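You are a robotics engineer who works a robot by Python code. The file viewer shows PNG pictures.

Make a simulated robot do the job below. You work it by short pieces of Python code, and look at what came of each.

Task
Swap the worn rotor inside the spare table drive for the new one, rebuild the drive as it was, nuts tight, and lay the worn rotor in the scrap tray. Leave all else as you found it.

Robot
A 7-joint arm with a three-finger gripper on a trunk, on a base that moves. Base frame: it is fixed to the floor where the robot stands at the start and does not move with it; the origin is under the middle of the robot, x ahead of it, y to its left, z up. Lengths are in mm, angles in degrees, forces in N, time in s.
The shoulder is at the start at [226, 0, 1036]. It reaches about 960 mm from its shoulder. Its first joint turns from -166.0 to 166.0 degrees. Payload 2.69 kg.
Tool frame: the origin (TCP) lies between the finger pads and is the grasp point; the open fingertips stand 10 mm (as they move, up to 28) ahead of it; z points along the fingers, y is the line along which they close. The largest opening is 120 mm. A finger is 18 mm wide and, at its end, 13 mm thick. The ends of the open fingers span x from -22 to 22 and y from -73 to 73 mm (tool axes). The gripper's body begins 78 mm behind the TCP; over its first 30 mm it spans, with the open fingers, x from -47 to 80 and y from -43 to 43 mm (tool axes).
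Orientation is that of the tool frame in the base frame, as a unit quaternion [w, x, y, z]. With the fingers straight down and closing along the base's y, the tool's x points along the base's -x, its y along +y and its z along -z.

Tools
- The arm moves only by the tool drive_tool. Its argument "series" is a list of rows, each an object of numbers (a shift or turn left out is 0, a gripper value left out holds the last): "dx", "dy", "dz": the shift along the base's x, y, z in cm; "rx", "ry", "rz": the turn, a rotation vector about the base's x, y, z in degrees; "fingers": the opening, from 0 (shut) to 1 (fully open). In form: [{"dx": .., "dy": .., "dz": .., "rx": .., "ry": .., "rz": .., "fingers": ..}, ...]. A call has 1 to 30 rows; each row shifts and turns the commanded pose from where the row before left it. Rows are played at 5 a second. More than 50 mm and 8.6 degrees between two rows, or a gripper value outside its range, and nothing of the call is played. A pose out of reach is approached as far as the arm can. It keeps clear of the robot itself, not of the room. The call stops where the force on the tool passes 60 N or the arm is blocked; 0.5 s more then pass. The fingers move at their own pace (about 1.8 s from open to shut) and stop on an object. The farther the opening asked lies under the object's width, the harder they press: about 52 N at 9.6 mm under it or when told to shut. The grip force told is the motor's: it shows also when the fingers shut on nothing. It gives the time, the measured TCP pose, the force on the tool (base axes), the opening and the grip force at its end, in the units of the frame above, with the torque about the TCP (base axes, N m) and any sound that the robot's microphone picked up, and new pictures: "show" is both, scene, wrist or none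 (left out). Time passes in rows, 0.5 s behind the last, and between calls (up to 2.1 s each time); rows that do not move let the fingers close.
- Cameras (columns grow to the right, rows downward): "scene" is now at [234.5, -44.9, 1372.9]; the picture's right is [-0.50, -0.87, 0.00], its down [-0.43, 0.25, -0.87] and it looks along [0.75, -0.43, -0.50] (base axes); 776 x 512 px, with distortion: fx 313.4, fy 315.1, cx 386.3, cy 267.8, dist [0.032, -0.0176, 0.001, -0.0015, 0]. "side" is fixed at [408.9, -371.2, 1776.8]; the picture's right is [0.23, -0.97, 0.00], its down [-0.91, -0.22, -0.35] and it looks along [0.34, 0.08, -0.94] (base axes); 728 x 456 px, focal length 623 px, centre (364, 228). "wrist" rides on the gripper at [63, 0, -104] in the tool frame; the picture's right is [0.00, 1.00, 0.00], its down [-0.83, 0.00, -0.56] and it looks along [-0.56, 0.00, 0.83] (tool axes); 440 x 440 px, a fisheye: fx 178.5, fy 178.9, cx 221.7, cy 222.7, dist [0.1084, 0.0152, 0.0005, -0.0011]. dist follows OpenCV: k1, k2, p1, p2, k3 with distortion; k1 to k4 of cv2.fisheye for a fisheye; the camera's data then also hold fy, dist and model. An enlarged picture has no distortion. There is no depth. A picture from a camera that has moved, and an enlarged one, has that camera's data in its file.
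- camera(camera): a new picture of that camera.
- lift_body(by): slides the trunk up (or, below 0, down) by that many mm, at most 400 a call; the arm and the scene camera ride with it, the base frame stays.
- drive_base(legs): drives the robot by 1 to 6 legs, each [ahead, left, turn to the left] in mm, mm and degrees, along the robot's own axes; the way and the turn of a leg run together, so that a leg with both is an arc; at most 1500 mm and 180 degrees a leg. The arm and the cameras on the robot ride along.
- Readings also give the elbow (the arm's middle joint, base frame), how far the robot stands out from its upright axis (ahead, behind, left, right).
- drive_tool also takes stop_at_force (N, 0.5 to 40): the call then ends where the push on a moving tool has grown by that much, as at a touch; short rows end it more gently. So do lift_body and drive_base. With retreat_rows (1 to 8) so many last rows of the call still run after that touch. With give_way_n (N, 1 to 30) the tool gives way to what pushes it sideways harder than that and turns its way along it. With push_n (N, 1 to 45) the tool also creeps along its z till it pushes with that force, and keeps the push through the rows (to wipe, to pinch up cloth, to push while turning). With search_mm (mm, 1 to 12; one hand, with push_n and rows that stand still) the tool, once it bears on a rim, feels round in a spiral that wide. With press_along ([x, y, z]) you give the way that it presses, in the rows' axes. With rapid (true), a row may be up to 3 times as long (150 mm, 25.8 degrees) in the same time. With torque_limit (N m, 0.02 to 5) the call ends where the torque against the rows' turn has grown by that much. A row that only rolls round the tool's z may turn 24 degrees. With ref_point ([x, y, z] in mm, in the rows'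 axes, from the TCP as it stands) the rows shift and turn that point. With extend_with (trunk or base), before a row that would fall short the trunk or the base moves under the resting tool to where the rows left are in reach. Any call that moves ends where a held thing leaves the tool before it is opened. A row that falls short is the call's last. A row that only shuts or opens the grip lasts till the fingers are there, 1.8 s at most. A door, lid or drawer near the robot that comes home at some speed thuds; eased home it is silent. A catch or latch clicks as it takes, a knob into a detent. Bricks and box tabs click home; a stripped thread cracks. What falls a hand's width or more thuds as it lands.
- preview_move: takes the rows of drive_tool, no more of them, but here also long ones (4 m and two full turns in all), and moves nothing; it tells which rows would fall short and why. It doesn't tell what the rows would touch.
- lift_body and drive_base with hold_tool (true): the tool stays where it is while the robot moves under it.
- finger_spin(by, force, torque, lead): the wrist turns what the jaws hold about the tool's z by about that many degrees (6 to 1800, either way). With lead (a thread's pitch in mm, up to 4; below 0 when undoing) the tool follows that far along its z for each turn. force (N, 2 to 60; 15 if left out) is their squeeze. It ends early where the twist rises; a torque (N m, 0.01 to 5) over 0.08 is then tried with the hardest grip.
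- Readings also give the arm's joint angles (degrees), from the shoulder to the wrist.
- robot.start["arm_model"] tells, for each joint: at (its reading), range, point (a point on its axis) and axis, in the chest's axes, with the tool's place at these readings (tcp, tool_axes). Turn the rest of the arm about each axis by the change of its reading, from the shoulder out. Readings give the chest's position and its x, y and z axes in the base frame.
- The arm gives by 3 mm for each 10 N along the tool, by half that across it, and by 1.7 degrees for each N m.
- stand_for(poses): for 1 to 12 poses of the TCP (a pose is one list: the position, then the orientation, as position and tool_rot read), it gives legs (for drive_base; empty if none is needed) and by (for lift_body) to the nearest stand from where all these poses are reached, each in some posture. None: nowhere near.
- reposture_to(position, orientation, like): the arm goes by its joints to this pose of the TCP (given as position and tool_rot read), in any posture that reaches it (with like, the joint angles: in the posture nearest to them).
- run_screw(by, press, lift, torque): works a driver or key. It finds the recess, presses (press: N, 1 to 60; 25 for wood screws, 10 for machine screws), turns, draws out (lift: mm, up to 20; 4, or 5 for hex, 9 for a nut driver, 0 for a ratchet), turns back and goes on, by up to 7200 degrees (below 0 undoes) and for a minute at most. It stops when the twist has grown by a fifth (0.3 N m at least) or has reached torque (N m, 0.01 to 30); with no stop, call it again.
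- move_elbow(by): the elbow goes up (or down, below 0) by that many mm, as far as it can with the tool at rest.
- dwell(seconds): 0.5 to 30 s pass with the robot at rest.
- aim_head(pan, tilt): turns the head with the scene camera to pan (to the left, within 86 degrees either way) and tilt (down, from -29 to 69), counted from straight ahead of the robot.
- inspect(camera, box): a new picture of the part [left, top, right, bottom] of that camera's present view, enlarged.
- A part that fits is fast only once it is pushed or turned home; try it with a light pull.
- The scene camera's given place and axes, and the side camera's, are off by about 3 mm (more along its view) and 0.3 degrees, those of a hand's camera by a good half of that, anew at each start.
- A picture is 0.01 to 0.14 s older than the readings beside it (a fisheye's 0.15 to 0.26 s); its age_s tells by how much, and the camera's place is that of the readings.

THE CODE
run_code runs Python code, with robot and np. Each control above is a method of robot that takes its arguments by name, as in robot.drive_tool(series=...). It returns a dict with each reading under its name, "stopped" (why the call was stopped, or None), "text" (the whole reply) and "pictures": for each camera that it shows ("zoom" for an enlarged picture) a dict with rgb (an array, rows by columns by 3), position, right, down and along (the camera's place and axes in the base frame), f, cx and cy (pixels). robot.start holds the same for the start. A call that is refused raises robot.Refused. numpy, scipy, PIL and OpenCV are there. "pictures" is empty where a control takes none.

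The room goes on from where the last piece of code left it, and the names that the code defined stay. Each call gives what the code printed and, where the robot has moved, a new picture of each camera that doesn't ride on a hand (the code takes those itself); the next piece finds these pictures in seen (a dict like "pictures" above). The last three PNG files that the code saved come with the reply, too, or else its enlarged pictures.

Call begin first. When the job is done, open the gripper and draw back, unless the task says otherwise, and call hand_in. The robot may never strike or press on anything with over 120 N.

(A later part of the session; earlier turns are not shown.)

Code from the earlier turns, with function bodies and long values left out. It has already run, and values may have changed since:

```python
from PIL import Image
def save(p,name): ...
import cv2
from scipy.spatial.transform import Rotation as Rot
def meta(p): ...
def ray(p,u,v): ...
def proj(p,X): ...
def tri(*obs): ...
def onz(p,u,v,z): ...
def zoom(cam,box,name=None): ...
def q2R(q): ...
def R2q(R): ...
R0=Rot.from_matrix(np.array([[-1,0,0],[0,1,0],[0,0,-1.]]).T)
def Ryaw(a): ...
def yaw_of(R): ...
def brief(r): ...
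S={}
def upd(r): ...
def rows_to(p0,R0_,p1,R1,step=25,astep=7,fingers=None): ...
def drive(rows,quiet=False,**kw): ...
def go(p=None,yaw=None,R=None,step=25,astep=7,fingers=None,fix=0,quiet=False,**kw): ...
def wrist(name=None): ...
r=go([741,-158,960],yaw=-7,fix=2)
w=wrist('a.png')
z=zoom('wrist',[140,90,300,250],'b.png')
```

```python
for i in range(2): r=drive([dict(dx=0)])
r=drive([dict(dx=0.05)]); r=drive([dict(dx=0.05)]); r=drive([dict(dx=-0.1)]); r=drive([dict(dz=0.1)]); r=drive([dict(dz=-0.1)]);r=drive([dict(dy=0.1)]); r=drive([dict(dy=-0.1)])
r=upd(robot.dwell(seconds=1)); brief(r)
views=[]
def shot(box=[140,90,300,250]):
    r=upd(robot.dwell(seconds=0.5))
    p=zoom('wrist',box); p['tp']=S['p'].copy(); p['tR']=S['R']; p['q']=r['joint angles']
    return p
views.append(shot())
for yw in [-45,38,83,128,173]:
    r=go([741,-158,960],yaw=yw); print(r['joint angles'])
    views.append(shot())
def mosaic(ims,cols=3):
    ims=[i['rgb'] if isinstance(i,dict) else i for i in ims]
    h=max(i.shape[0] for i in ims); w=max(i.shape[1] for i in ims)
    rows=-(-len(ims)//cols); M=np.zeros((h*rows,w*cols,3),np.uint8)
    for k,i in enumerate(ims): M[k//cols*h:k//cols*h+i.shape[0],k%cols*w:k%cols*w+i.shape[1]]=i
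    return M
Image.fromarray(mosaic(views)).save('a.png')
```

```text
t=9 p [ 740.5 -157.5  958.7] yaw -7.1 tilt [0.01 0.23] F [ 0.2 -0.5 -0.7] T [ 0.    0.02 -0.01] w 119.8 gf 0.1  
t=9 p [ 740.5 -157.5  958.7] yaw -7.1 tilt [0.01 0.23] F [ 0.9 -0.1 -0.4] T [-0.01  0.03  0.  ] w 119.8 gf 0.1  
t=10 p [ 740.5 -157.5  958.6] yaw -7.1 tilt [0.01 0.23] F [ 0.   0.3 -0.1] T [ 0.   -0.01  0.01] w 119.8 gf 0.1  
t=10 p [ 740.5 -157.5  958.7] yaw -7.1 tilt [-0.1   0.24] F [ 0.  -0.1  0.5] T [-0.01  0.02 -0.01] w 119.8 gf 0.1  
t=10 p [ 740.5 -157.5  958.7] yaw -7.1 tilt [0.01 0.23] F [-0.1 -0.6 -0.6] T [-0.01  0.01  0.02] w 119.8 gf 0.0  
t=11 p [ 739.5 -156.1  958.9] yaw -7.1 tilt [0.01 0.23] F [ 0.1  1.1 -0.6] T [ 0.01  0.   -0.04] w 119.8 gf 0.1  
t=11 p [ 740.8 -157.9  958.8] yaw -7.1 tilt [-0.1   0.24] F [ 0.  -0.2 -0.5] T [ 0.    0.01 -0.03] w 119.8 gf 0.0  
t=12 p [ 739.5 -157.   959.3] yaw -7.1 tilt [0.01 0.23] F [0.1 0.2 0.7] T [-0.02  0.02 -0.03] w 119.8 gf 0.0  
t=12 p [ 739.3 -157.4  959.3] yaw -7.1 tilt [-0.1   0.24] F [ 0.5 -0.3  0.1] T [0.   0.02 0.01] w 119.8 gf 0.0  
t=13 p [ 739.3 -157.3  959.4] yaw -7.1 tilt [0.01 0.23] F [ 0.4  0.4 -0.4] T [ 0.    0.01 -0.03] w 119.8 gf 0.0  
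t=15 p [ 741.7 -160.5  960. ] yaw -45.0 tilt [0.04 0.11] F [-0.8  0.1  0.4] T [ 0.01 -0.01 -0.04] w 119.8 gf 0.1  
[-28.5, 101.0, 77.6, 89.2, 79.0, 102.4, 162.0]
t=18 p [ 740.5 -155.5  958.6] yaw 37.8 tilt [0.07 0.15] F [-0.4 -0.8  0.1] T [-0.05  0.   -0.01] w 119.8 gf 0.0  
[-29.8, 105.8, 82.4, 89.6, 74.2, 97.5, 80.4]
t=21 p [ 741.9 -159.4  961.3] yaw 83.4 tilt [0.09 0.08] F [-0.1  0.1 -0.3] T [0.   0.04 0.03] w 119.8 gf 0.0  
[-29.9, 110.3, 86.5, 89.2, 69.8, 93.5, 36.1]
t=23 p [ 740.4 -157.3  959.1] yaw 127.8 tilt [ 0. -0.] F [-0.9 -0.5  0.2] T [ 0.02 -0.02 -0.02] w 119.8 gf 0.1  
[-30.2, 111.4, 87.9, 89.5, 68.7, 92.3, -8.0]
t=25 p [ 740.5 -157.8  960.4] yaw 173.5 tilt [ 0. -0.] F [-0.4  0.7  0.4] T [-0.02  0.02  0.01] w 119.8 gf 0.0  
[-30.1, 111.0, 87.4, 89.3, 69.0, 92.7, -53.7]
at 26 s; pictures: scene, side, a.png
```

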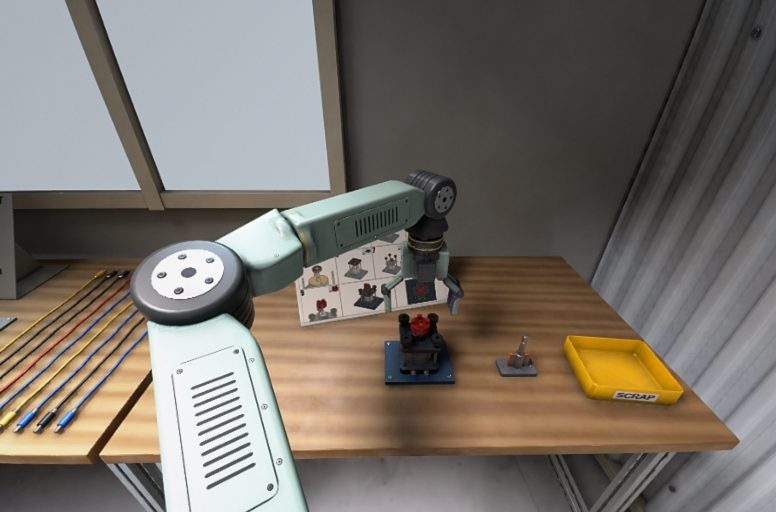

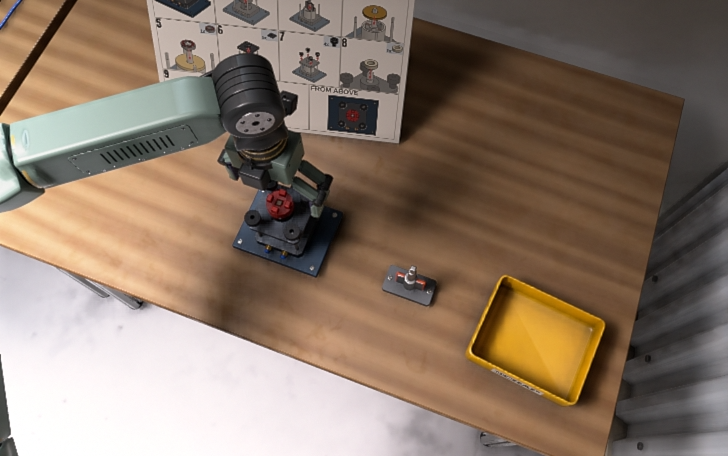

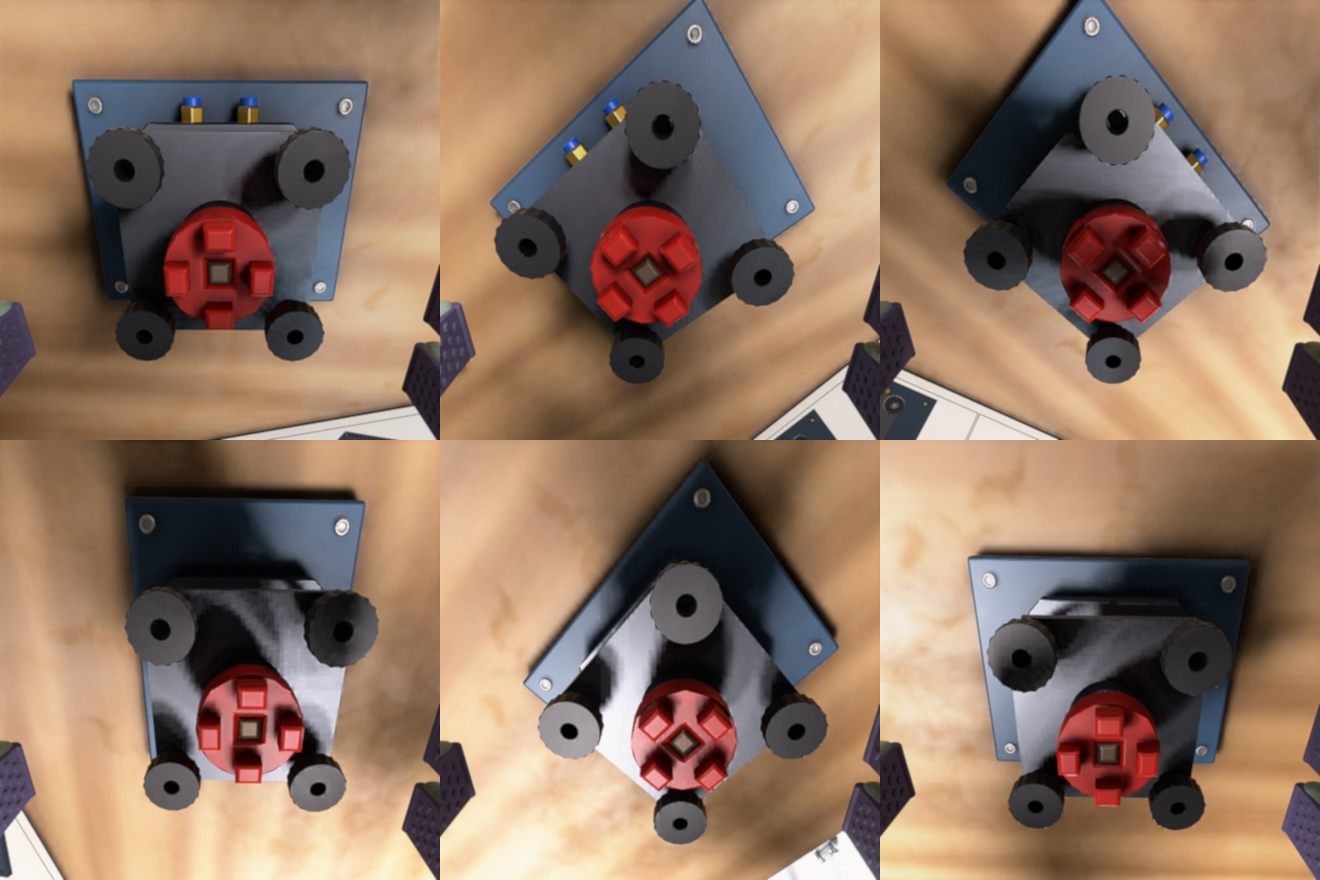

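```python
from scipy.optimize import least_squares
from scipy import ndimage as ndi
obs0={0:dict(nFR=(124,169),nFL=(313,170),nBR=(144,337),nBL=(295,337),sFR=(96,105),sFL=(345,106),sBR=(121,287),sBL=(320,288)),
1:dict(nFL=(222,126),nFR=(88,246),nBL=(322,277),nBR=(196,360),sFL=(254,33),sBL=(352,206)),
2:dict(nFR=(237,121),nFL=(353,261),nBR=(116,260),nBL=(233,360),sFR=(211,26),sBR=(90,185)),
3:dict(nBR=(160,189),nFR=(342,191),nBL=(172,347),nFL=(318,349),sBR=(147,83),sFR=(342,86)),
4:dict(nBR=(247,163),nBL=(128,291),nFR=(356,291),nFL=(240,383),sBR=(262,57),sBL=(106,244),sFR=(375,209)),
5:dict(nBL=(141,218),nBR=(317,221),nFL=(155,365),nFR=(298,368),sBL=(110,140),sBR=(348,143),sFL=(130,309),sFR=(321,310))}
def blob(p,u,v,rad,dark=True,ch=None):
    g=p['rgb'].astype(float).mean(2) if ch is None else p['rgb'][...,ch].astype(float)
    for it in range(3):
        yy,xx=np.mgrid[:g.shape[0],:g.shape[1]]; d=np.hypot(xx-u,yy-v)
        m=d<rad; ring=(d>rad-2)&m
        bg=np.median(g[ring])
        fg=np.percentile(g[m],8 if dark else 85)
        t=(g-bg)/(fg-bg)
        b=ndi.binary_fill_holes((t>0.5)&m); lab,n=ndi.label(b)
        if n==0: return u,v
        k=1+np.argmax(ndi.sum(b,lab,range(1,n+1))); b=lab==k
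        u,v=xx[b].mean(),yy[b].mean()
    return u,v
obs=[]
for i,o in obs0.items():
    for k,(u,v) in o.items():
        uu,vv=blob(views[i],u,v,16 if k[0]=='n' else 13,dark=k[0]=='n',ch=None if k[0]=='n' else 0)
        if np.hypot(uu-u,vv-v)>2: print('far',i,k,uu-u,vv-v); uu,vv=u,v
        obs.append((i,k,uu,vv))
names=sorted({o[1] for o in obs})
def corr(p,c):
    # c: shift (cam axes, mm) and turn (cam axes, deg)
    M=np.stack([p['right'],p['down'],p['along']],1)
    U,_,Vt=np.linalg.svd(M); M=U@Vt
    M2=M@Rot.from_rotvec(c[3:6],degrees=True).as_matrix()
    q=dict(p); q['position']=np.array(p['position'])+M@c[:3]; q['right'],q['down'],q['along']=M2.T
    return q
X0={k:tri(*[(views[i],u,v) for i,kk,u,v in obs if kk==k]) for k in names}
for k in names: print(k,X0[k])
def res(x):
    c=x[:6]; P=dict(zip(names,x[6:].reshape(-1,3))); vs=[corr(v,c) for v in views]
    r=[proj(vs[i],P[k])[0]-(u,v) for i,k,u,v in obs]
    return np.concatenate([np.concatenate(r),c[:3]/2*0.5,c[3:]/0.2*0.5])
sol=least_squares(res,np.concatenate([np.zeros(6)]+[X0[k][0] for k in names]))
print(sol.x[:6]); P=dict(zip(names,sol.x[6:].reshape(-1,3)))
for k in names: print(k,P[k])
rr=sol.fun[:-6].reshape(-1,2); print('rms',np.sqrt((rr**2).mean()))
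for i in range(6): print(i,rr[[j for j,o in enumerate(obs) if o[0]==i]].mean(0), views[i]['tR'].inv().apply(views[i]['position']-views[i]['tp']))
```

```text
far 4 nBR -1.0736842105263236 2.1026315789473813
nBL (array([ 768.99, -129.65,  903.64]), [0.75, 1.22, 0.22, 1.2, 0.82, 0.87])
nBR (array([ 760.66, -196.47,  903.12]), [0.85, 1.1, 0.12, 1.17, 0.67, 0.73])
nFL (array([ 702.28, -121.04,  903.41]), [0.82, 1.17, 0.24, 1.12, 0.9, 0.63])
nFR (array([ 693.82, -187.8 ,  903.02]), [1.05, 1.1, 0.24, 1.19, 0.85, 0.48])
sBL (array([790.47, -98.35, 802.91]), [0.88, 0.96, 1.26, 0.58])
sBR (array([ 774.18, -231.76,  803.46]), [0.91, 0.35, 0.81, 1.04, 0.71])
sFL (array([687.99, -85.58, 802.44]), [0.79, 0.72, 0.08])
sFR (array([ 672.28, -218.64,  803.15]), [1.15, 0.24, 0.79, 0.89, 0.55])
[ 0.66 -4.78 -3.05  0.16  0.02 -0.06]
nBL [ 771.39 -126.74  887.64]
nBR [ 762.52 -200.09  887.16]
nFL [ 698.22 -117.2   887.11]
nFR [ 689.16 -190.59  886.94]
sBL [795.38 -92.07 775.73]
sBR [ 777.45 -239.22  776.58]
sFL [682.72 -77.66 775.05]
sFR [ 664.98 -224.88  775.87]
rms 1.011264191719537
0 [ 0.6  -0.53] [  63.63   -1.07 -104.29]
1 [-0.29  1.85] [  65.21    0.19 -104.5 ]
2 [-0.57 -0.16] [  63.41   -0.54 -105.32]
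3 [ 1.17 -0.56] [  62.96   -0.42 -103.79]
4 [0.68 0.53] [  63.45   -0.18 -104.6 ]
5 [-1.49 -0.83] [  63.12    0.92 -103.6 ]
at 26 s; pictures: none, as the robot has not moved
```

```python
for i in range(4):
    r=upd(robot.dwell(seconds=0.5)); w=wrist()
    print(S['p'],r['tool_rot'],w['position'],np.round(w['along'],4).tolist(),r['joint angles'],r['robot x, y, heading'],r['chest position'])
go([733,-158,1020],yaw=173); views.append(shot([160,90,280,210]))
go([733,-158,1020],yaw=83); views.append(shot([160,90,280,210]))
go([733,-158,1020],yaw=-7); views.append(shot([160,90,280,210]))
go([733,-98,970],yaw=-7); views.append(shot([70,90,230,250]))
go([733,-218,970],yaw=-7); views.append(shot([210,90,370,250]))
go([790,-158,970],yaw=-7); views.append(shot([140,30,300,190]))
Image.fromarray(mosaic(views[6:])).save('a.png')
```

```text
[ 740.6 -157.8  960.3] [0.0, 0.998, -0.057, 0.0] [ 803.1 -165.9 1063.9] [-0.5528, 0.0618, -0.831] [-30.0, 111.0, 87.4, 89.2, 69.0, 92.7, -53.5] [-0.4, -2.0, -0.3] [126.2, 0.3, 1035.7]
[ 740.6 -157.8  960.3] [0.0, 0.998, -0.057, 0.0] [ 803.1 -165.9 1063.9] [-0.5528, 0.0618, -0.831] [-30.0, 111.0, 87.4, 89.2, 69.0, 92.7, -53.5] [-0.4, -2.0, -0.3] [126.2, 0.3, 1035.7]
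[ 740.6 -157.8  960.3] [0.0, 0.998, -0.057, 0.0] [ 803.1 -165.9 1063.9] [-0.5528, 0.0618, -0.831] [-30.0, 111.0, 87.4, 89.2, 69.0, 92.7, -53.5] [-0.4, -2.0, -0.3] [126.2, 0.3, 1035.7]
[ 740.6 -157.8  960.3] [0.0, 0.998, -0.057, 0.0] [ 803.1 -165.9 1063.9] [-0.5528, 0.0618, -0.831] [-30.0, 111.0, 87.4, 89.2, 69.0, 92.7, -53.5] [-0.4, -2.0, -0.3] [126.2, 0.3, 1035.7]
t=29 p [ 734.2 -157.8 1020.2] yaw 172.8 tilt [ 0.11 -0.01] F [ 0.3  0.1 -0.4] T [-0.01 -0.01  0.03] w 119.8 gf 0.0  
t=32 p [ 732.8 -156.1 1020.2] yaw 82.9 tilt [0.25 0.07] F [ 0.1  0.  -0.2] T [ 0.    0.   -0.03] w 119.8 gf 0.1  
t=36 p [ 733.2 -159.1 1020.7] yaw -7.6 tilt [0.01 0.11] F [-0.6  0.7 -0.3] T [0.01 0.02 0.  ] w 119.8 gf 0.1  
t=38 p [731.8 -98.4 969.5] yaw -6.8 tilt [ 0.11 -0.01] F [ 0.6 -0.4 -0.5] T [-0.02 -0.03  0.01] w 119.8 gf 0.0  
t=40 p [ 734.7 -218.2  970.7] yaw -7.0 tilt [0.01 0.23] F [-0.3  1.   0.5] T [ 0.03 -0.02 -0.03] w 119.8 gf 0.0  
t=41 p [ 788.1 -157.8  967.7] yaw -6.9 tilt [-0.11  0.12] F [ 0.7  0.  -0.6] T [ 0.   -0.02 -0.01] w 119.8 gf 0.1
at 42 s; pictures: scene, side, a.png
```

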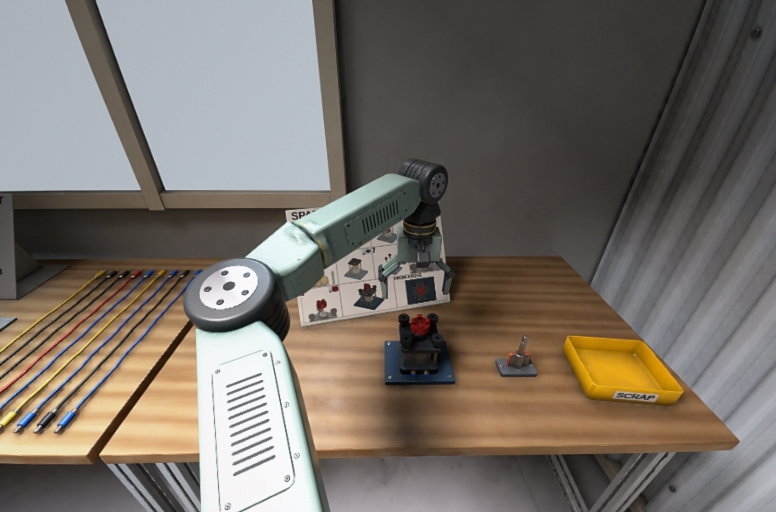

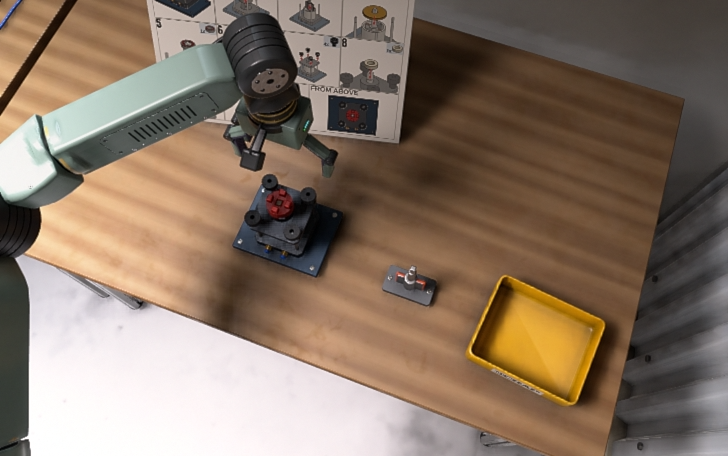

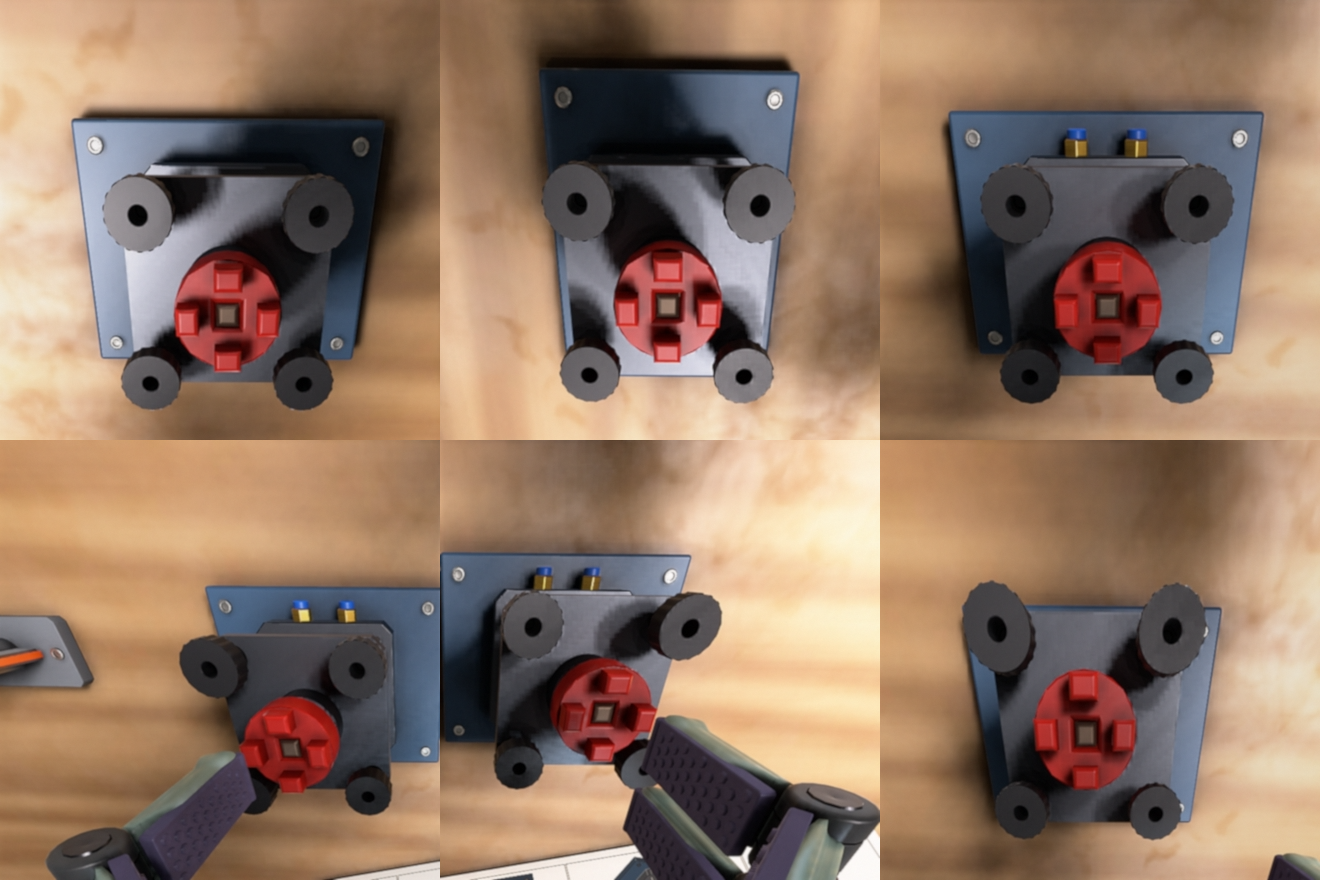

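```python
obs1={6:dict(nBL=(137,215),nBR=(318,215),nFL=(150,383),nFR=(303,384),sBL=(96,145),sBR=(361,147),sFL=(117,343),sFR=(337,344)),
7:dict(nBR=(136,203),nFR=(320,205),nBL=(149,375),nFL=(303,376),sBR=(123,97),sFR=(335,99)),
8:dict(nFR=(136,205),nFL=(318,206),nBR=(149,376),nBL=(304,377),sFR=(93,138),sFL=(360,138),sBR=(115,338),sBL=(337,338)),
9:dict(nFR=(208,229),nFL=(357,230),nBL=(368,356),sFR=(225,167),sFL=(428,168),sBL=(426,311)),
10:dict(nFR=(93,187),nFL=(250,188),nBR=(78,328),sFR=(19,134),sFL=(230,136),sBR=(19,290)),
11:dict(nFR=(116,188),nFL=(292,189),nBR=(141,372),nBL=(275,374))}
for i,o in obs1.items():
    for k,(u,v) in o.items():
        uu,vv=blob(views[i],u,v,16 if k[0]=='n' else 12,dark=k[0]=='n',ch=None if k[0]=='n' else 0)
        if np.hypot(uu-u,vv-v)>2: print('far',i,k,uu-u,vv-v); uu,vv=u,v
        obs.append((i,k,uu,vv))
NV=len(views)
def shiftcam(p,d):
    q=dict(p); q['position']=np.array(p['position'])+d[:3]
    Rr=Rot.from_rotvec(d[3:6],degrees=True)
    for k in ('right','down','along'): q[k]=Rr.apply(p[k])
    return q
def res(x):
    c=x[:6]; P=dict(zip(names,x[6:30].reshape(-1,3))); D=x[30:].reshape(-1,6)
    vs=[shiftcam(corr(v,c),d) for v,d in zip(views,D)]
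    r=[(proj(vs[i],P[k])[0]-(u,v))/0.3 for i,k,u,v in obs]
    return np.concatenate([np.concatenate(r),c[:3]/2,c[3:]/0.2,D[:,:3].ravel()/0.4,D[:,3:].ravel()/0.06])
sol=least_squares(res,np.concatenate([np.zeros(6)]+[X0[k][0] for k in names]+[np.zeros(6*NV)]))
CC=sol.x[:6]; print(CC); P=dict(zip(names,sol.x[6:30].reshape(-1,3))); D=sol.x[30:].reshape(-1,6)
cov=np.linalg.inv(sol.jac.T@sol.jac); print(np.sqrt(np.diag(cov))[:12])
for k in names: print(k,P[k])
rr=sol.fun[:2*len(obs)].reshape(-1,2)*0.3; print('rms',np.sqrt((rr**2).mean()))
for i in range(NV):
    v=views[i]; cv_=shiftcam(corr(v,CC),D[i])
    print(i,D[i], v['tR'].inv().apply(v['position']-v['tp']), v['tR'].inv().apply(cv_['position']-v['tp']))
N=np.array([P[k] for k in ['nFR','nFL','nBL','nBR']]); print(N.mean(0),[np.linalg.norm(N[i]-N[i-1]) for i in range(4)])
Sx=np.array([P[k] for k in ['sFR','sFL','sBL','sBR']]); print(Sx.mean(0),[np.linalg.norm(Sx[i]-Sx[i-1]) for i in range(4)])
for A in (N,Sx):
    d=A[1]-A[0]+A[2]-A[3]; print(np.degrees(np.arctan2(-d[0],d[1])))
    d=A[3]-A[0]+A[2]-A[1]; print(np.degrees(np.arctan2(d[1],d[0])))
```

```text
[0.54 2.28 1.53 0.1  0.03 0.08]
[0.22 1.13 1.67 0.05 0.09 0.13 0.19 0.19 2.09 0.18 0.19 2.09]
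nBL [ 767.53 -130.96  910.74]
nBR [ 759.54 -194.7   910.29]
nFL [ 703.9  -122.83  910.66]
nFR [ 695.81 -186.48  910.46]
sBL [ 788.53 -101.06  814.31]
sBR [ 772.46 -228.79  813.33]
sFL [690.97 -88.56 813.81]
sFR [ 674.67 -216.08  813.74]
rms 0.17057093407856752
0 [ 0.63  0.06 -0.39 -0.01  0.02  0.  ] [  63.63   -1.07 -104.29] [  60.27   -0.38 -103.9 ]
1 [ 0.63 -0.79 -0.11 -0.07 -0.05 -0.04] [  65.21    0.19 -104.5 ] [  61.46    0.63 -104.38]
2 [ 0.37 -0.54 -0.19 -0.   -0.04  0.05] [  63.41   -0.54 -105.32] [  60.7    -0.64 -105.11]
3 [-0.65  0.2  -0.15  0.   -0.03  0.02] [  62.96   -0.42 -103.79] [  60.09    0.8  -103.64]
4 [-0.47  0.47 -0.05 -0.06  0.01  0.04] [  63.45   -0.18 -104.6 ] [  60.04    0.47 -104.54]
5 [ 0.39  0.62  0.51  0.05  0.   -0.01] [  63.12    0.92 -103.6 ] [  60.68    0.81 -104.11]
6 [ 0.22 -0.54  0.03 -0.01  0.05  0.01] [  61.98   -0.99 -103.98] [  59.51    0.08 -104.  ]
7 [ 0.39 -0.14  0.31 -0.02 -0.03 -0.05] [  64.19    0.08 -104.09] [  61.53    0.23 -104.4 ]
8 [-0.92 -0.32  0.35  0.    0.07 -0.06] [  62.89   -0.69 -103.26] [  61.02   -0.57 -103.62]
9 [ 0.4  -0.46 -0.29 -0.01 -0.01  0.  ] [  63.01   -0.41 -104.22] [  59.82   -0.26 -103.92]
10 [-0.73 -0.04  0.31  0.03  0.02  0.01] [  62.84   -0.99 -103.42] [  60.81   -0.56 -103.72]
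11 [-0.25  1.48 -0.34  0.1   0.02  0.01] [  61.48   -2.11 -104.92] [  59.16   -0.11 -104.57]
[ 731.69 -158.74  910.54] [np.float64(64.25356088417794), np.float64(64.1601878958206), np.float64(64.14925911212177), np.float64(64.24185649140827)]
[ 731.66 -158.62  813.8 ] [np.float64(98.61501234667936), np.float64(128.55794751942233), np.float64(98.35422399436489), np.float64(128.73567841105432)]
-7.19550898820656
-7.314662077783792
-7.227905436147826
-7.3522010663426975
at 42 s; pictures: none, as the robot has not moved
```

```python
go([700,60,1000],yaw=-7.3)
r=go([700,60,850],yaw=-7.3); print(r['joint angles'],r['elbow'],r['chest position'])
def down(mm,f=3,step=2,quiet=False,**kw):
    n=int(np.ceil(mm/step))
    return drive([dict(dz=-mm/n/10)]*n,quiet=quiet,stop_at_force=f,**kw)
r=down(60,f=3,step=2); print(r['text'])
r=upd(robot.dwell(seconds=0.5)); brief(r); print(r['mean force'])
```

```text
t=44 p [ 701.1   60.4 1000.3] yaw -6.9 tilt [-0.26 -0.56] F [-0.2  0.8 -0.8] T [0.03 0.06 0.01] w 119.8 gf 0.1  
t=46 p [700.4  59.4 849.4] yaw -7.6 tilt [ 0.11 -0.01] F [-0.2 -0.7  0.1] T [-0.02  0.    0.  ] w 119.8 gf 0.1  
[-61.5, 96.2, 86.9, 108.0, 83.3, 90.9, 140.8] [427.1, 296.1, 1074.2] [126.0, 0.3, 1033.7]
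t=51 p [699.9  60.5 810. ] yaw -7.6 tilt [ 0.23 -0.02] F [-0.5 -0.2  0. ] T [ 0.01 -0.01 -0.03] w 119.8 gf 0.6 STOP:stopped in row 22: the force on the tool changed by as much as was asked; the commanded pose now lies on the row's line, as far along as the tool got 
time: 50.9
position: [699.9, 60.5, 810.0]
tool_rot: [0.002, 0.066, 0.998, 0.0]
contact_force: [-0.5, -0.2, 0.0]
wrist_torque: [0.01, -0.01, -0.03]
grip_width: 119.8
grasp_force: 0.6
joint angles: [-61.6, 93.5, 90.8, 108.7, 87.1, 87.9, 140.5]
elbow: [427.6, 300.7, 1057.1]
joints allow a turn about the tool's z of: [30.0, -320.0]
trunk travel left (down, up): [-611.0, 2.0]
robot x, y, heading: [-0.4, -2.0, -0.3]
stands out: [750.0, 306.0, 368.0, 306.0]
chest position: [125.9, 0.3, 1033.7]
chest axes: [[1.0, 0.0, 0.0], [0.0, 1.0, 0.0], [0.0, 0.0, 1.0]]
head pan, tilt: [-8.0, 32.1]
stopped in row 22: the force on the tool changed by as much as was asked; the commanded pose now lies on the row's line, as far along as the tool got
t=51 p [699.9  60.5 810. ] yaw -7.6 tilt [ 0.23 -0.02] F [0.7 0.4 0. ] T [0.02 0.05 0.  ] w 119.8 gf 0.3  
[0.05, -0.15, 0.28]
at 51 s; pictures: scene, side
```

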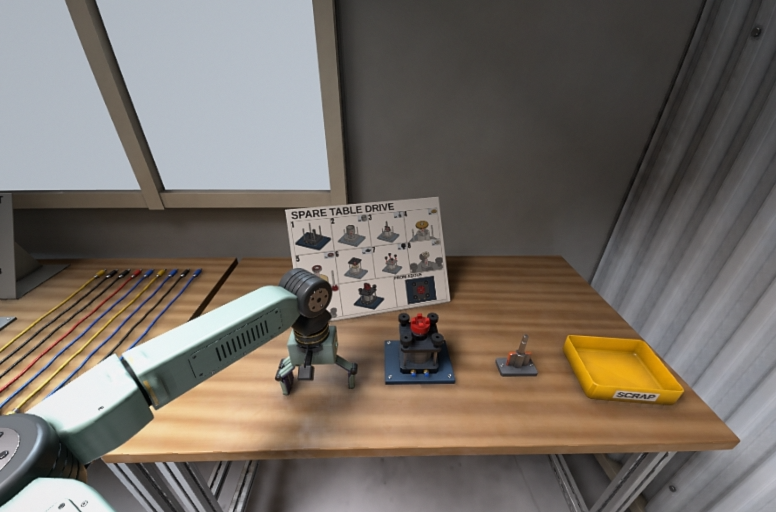

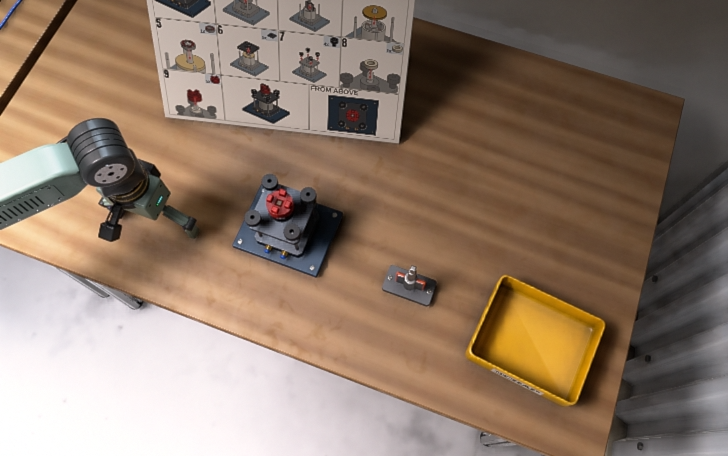

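```python
def grip(wmm,quiet=False):
    f=float(np.clip(wmm/120.,0,1))
    r=drive([dict(fingers=f)],quiet=True)
    r=upd(robot.dwell(seconds=0.5))
    if not quiet: brief(r)
    return r
fv=[]; touch={}
for wmm in [80,60,42,26,12]:
    go([700,60,840],yaw=-7.3,quiet=True)
    grip(wmm,quiet=True)
    p=shot([120,150,320,350]); p['w']=S['r']['grip_width']; fv.append(p)
    r=down(30,f=3,step=1,quiet=True); touch[wmm]=(S['p'][2],r['grip_width'])
print(touch)
go([700,60,850],yaw=-7.3,quiet=True); grip(0); p=shot([120,150,320,350]); p['w']=S['r']['grip_width']; fv.append(p)
Image.fromarray(mosaic(fv)).save('a.png')
zoom('scene',[275,335,355,405],'b.png')
```

```text
t=58 p [698.8  59.7 825.1] yaw -7.0 tilt [-0.34  0.02] F [0.4 0.1 0.5] T [-0.03 -0.01 -0.04] w 79.9 gf 0.0 STOP:stopped in row 18: the force on the tool changed by as much as was asked; the commanded pose now lies on the row's line, as far along as the tool got 
t=64 p [701.3  59.1 827.3] yaw -7.5 tilt [0.13 0.22] F [-0.1  0.4  1.3] T [-0.02  0.01  0.02] w 59.9 gf 0.1 STOP:stopped in row 15: the force on the tool changed by as much as was asked; the commanded pose now lies on the row's line, as far along as the tool got 
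t=70 p [699.8  60.3 828.2] yaw -7.5 tilt [0.13 0.22] F [ 0.2  0.9 -0.3] T [-0.03  0.   -0.02] w 42.0 gf 0.1 STOP:stopped in row 15: the force on the tool changed by as much as was asked; the commanded pose now lies on the row's line, as far along as the tool got 
t=75 p [699.8  59.9 828.8] yaw -7.0 tilt [ 0.22 -0.13] F [-0.6 -0.1  0.3] T [-0.02 -0.02 -0.04] w 25.8 gf 0.1 STOP:stopped in row 14: the force on the tool changed by as much as was asked; the commanded pose now lies on the row's line, as far along as the tool got 
t=81 p [700.6  58.9 827.8] yaw -7.6 tilt [-0.24 -0.21] F [-0.1  0.1  0.2] T [-0.01  0.01  0.  ] w 12.2 gf 0.1 STOP:stopped in row 14: the force on the tool changed by as much as was asked; the commanded pose now lies on the row's line, as far along as the tool got 
{80: (np.float64(825.1), 79.9), 60: (np.float64(827.3), 59.9), 42: (np.float64(828.2), 42.0), 26: (np.float64(828.8), 25.8), 12: (np.float64(827.8), 12.2)}
t=82 p [700.5  61.9 849.7] yaw -7.1 tilt [-0.21  0.24] F [0.2 0.4 0. ] T [0.   0.01 0.03] w 0.0 gf 42.6
at 83 s; pictures: scene, side, a.png, b.png
```

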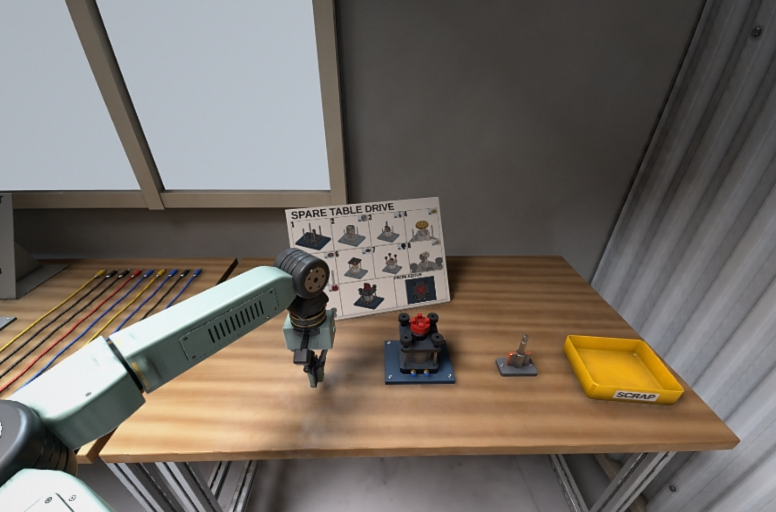

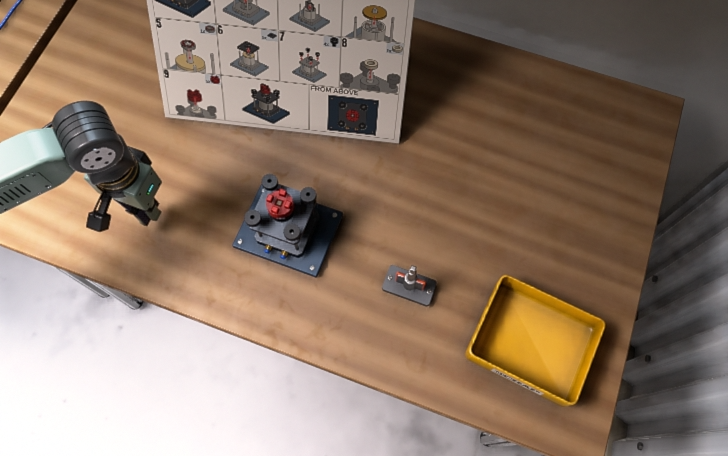

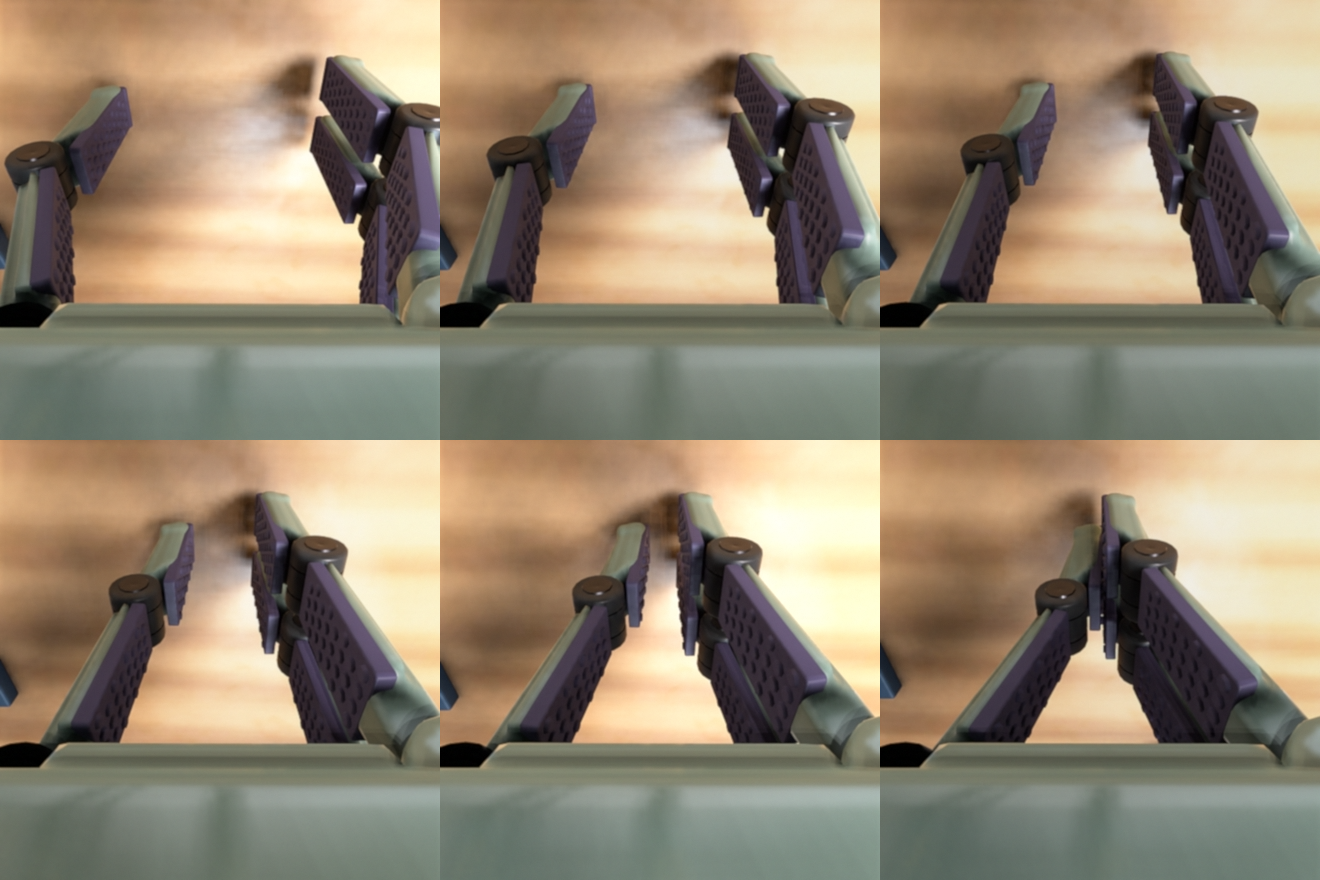

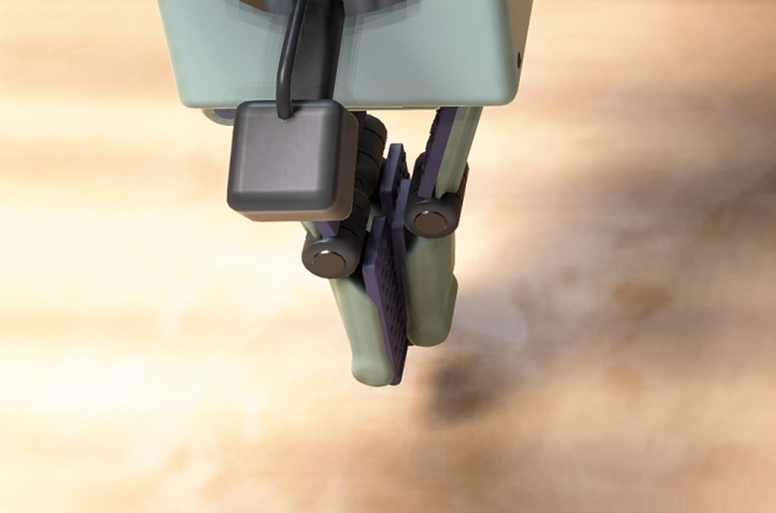

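```python
def tipz(w): return float(np.interp(w,[0,12,26,42,60,80,100,120],[27.6,28,28.5,28.2,27.3,25,19.5,10]))
TH=-7.27
go([660,40,980],yaw=TH,fingers=1,quiet=True)
Rt=Rot.from_euler('z',TH,degrees=True)*Rot.from_euler('y',-35,degrees=True)*R0
print(robot.preview_move(series=rows_to(S['p'],S['R'],[630,-146,960],Rt,step=500,astep=100))['text'])
go([630,-146,960],R=Rt)
r=go([635,-146,900],R=Rt); print(r['joint angles'],r['elbow'])
wrist('a.png')
vS1=shot([160,170,280,290]); save(vS1,'b.png')
```

```text
every row is in reach
t=87 p [ 630.  -143.8  960.3] yaw -7.2 tilt [32.88 -4.15] F [ 0.4 -0.4  0.3] T [ 0.   -0.03  0.02] w 119.8 gf 0.2  
t=88 p [ 634.  -146.3  899.1] yaw -7.2 tilt [32.28 -4.22] F [-0.3  0.2 -0.3] T [-0.02 -0.05  0.01] w 119.8 gf 0.1  
[-47.3, 106.6, 83.9, 140.4, 109.9, 80.1, 88.4] [485.0, 230.9, 1139.1]
at 88 s; pictures: scene, side, a.png, b.png
```

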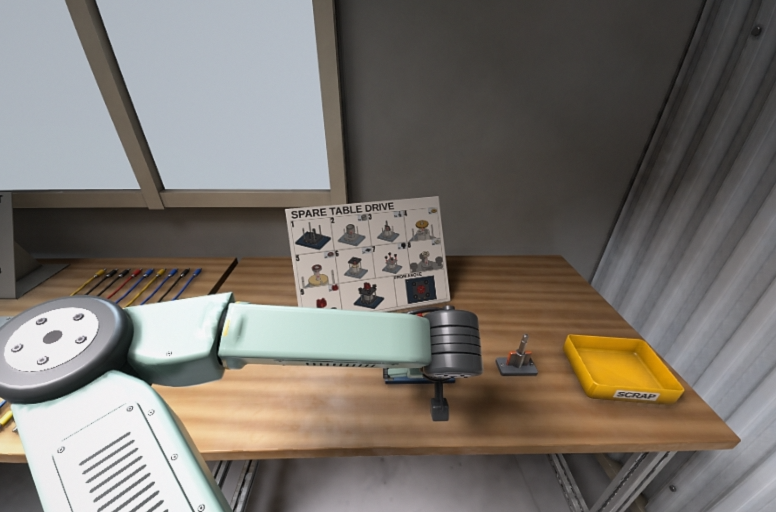

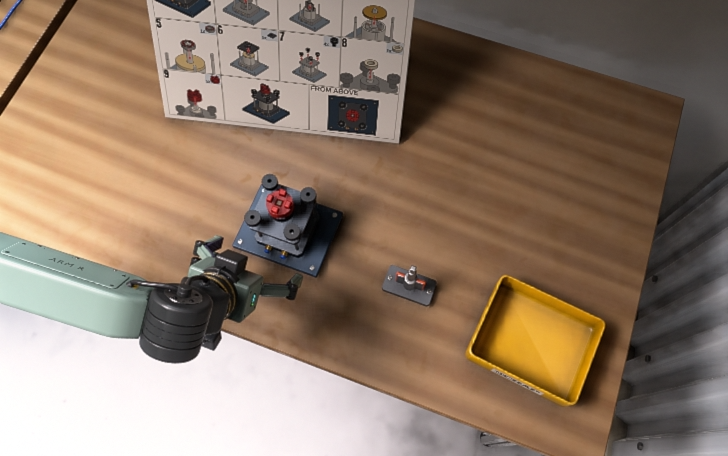

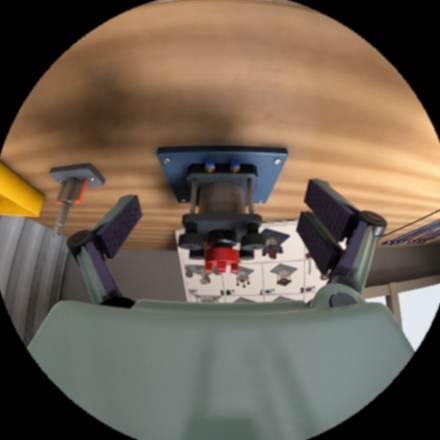

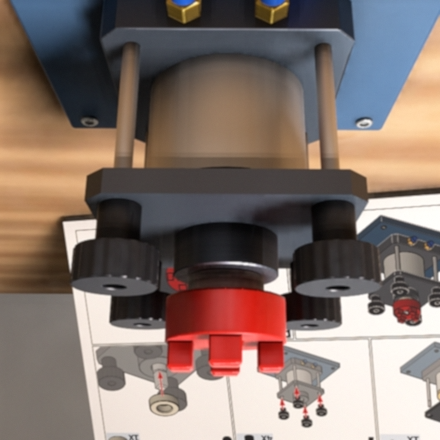

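```python
vS2=shot([150,135,295,280]); vS3=shot([182,208,262,288]); vS4=shot([40,155,130,245])
def up(p,k=2,flip=False):
    im=cv2.resize(p['rgb'],None,fx=k,fy=k,interpolation=cv2.INTER_CUBIC)
    return im[::-1,::-1].copy() if flip else im
Image.fromarray(up(vS2)).save('a.png'); Image.fromarray(up(vS3)).save('b.png'); Image.fromarray(up(vS4)).save('c.png')
```

```text
at 90 s; pictures: scene, side, a.png, b.png, c.png
```

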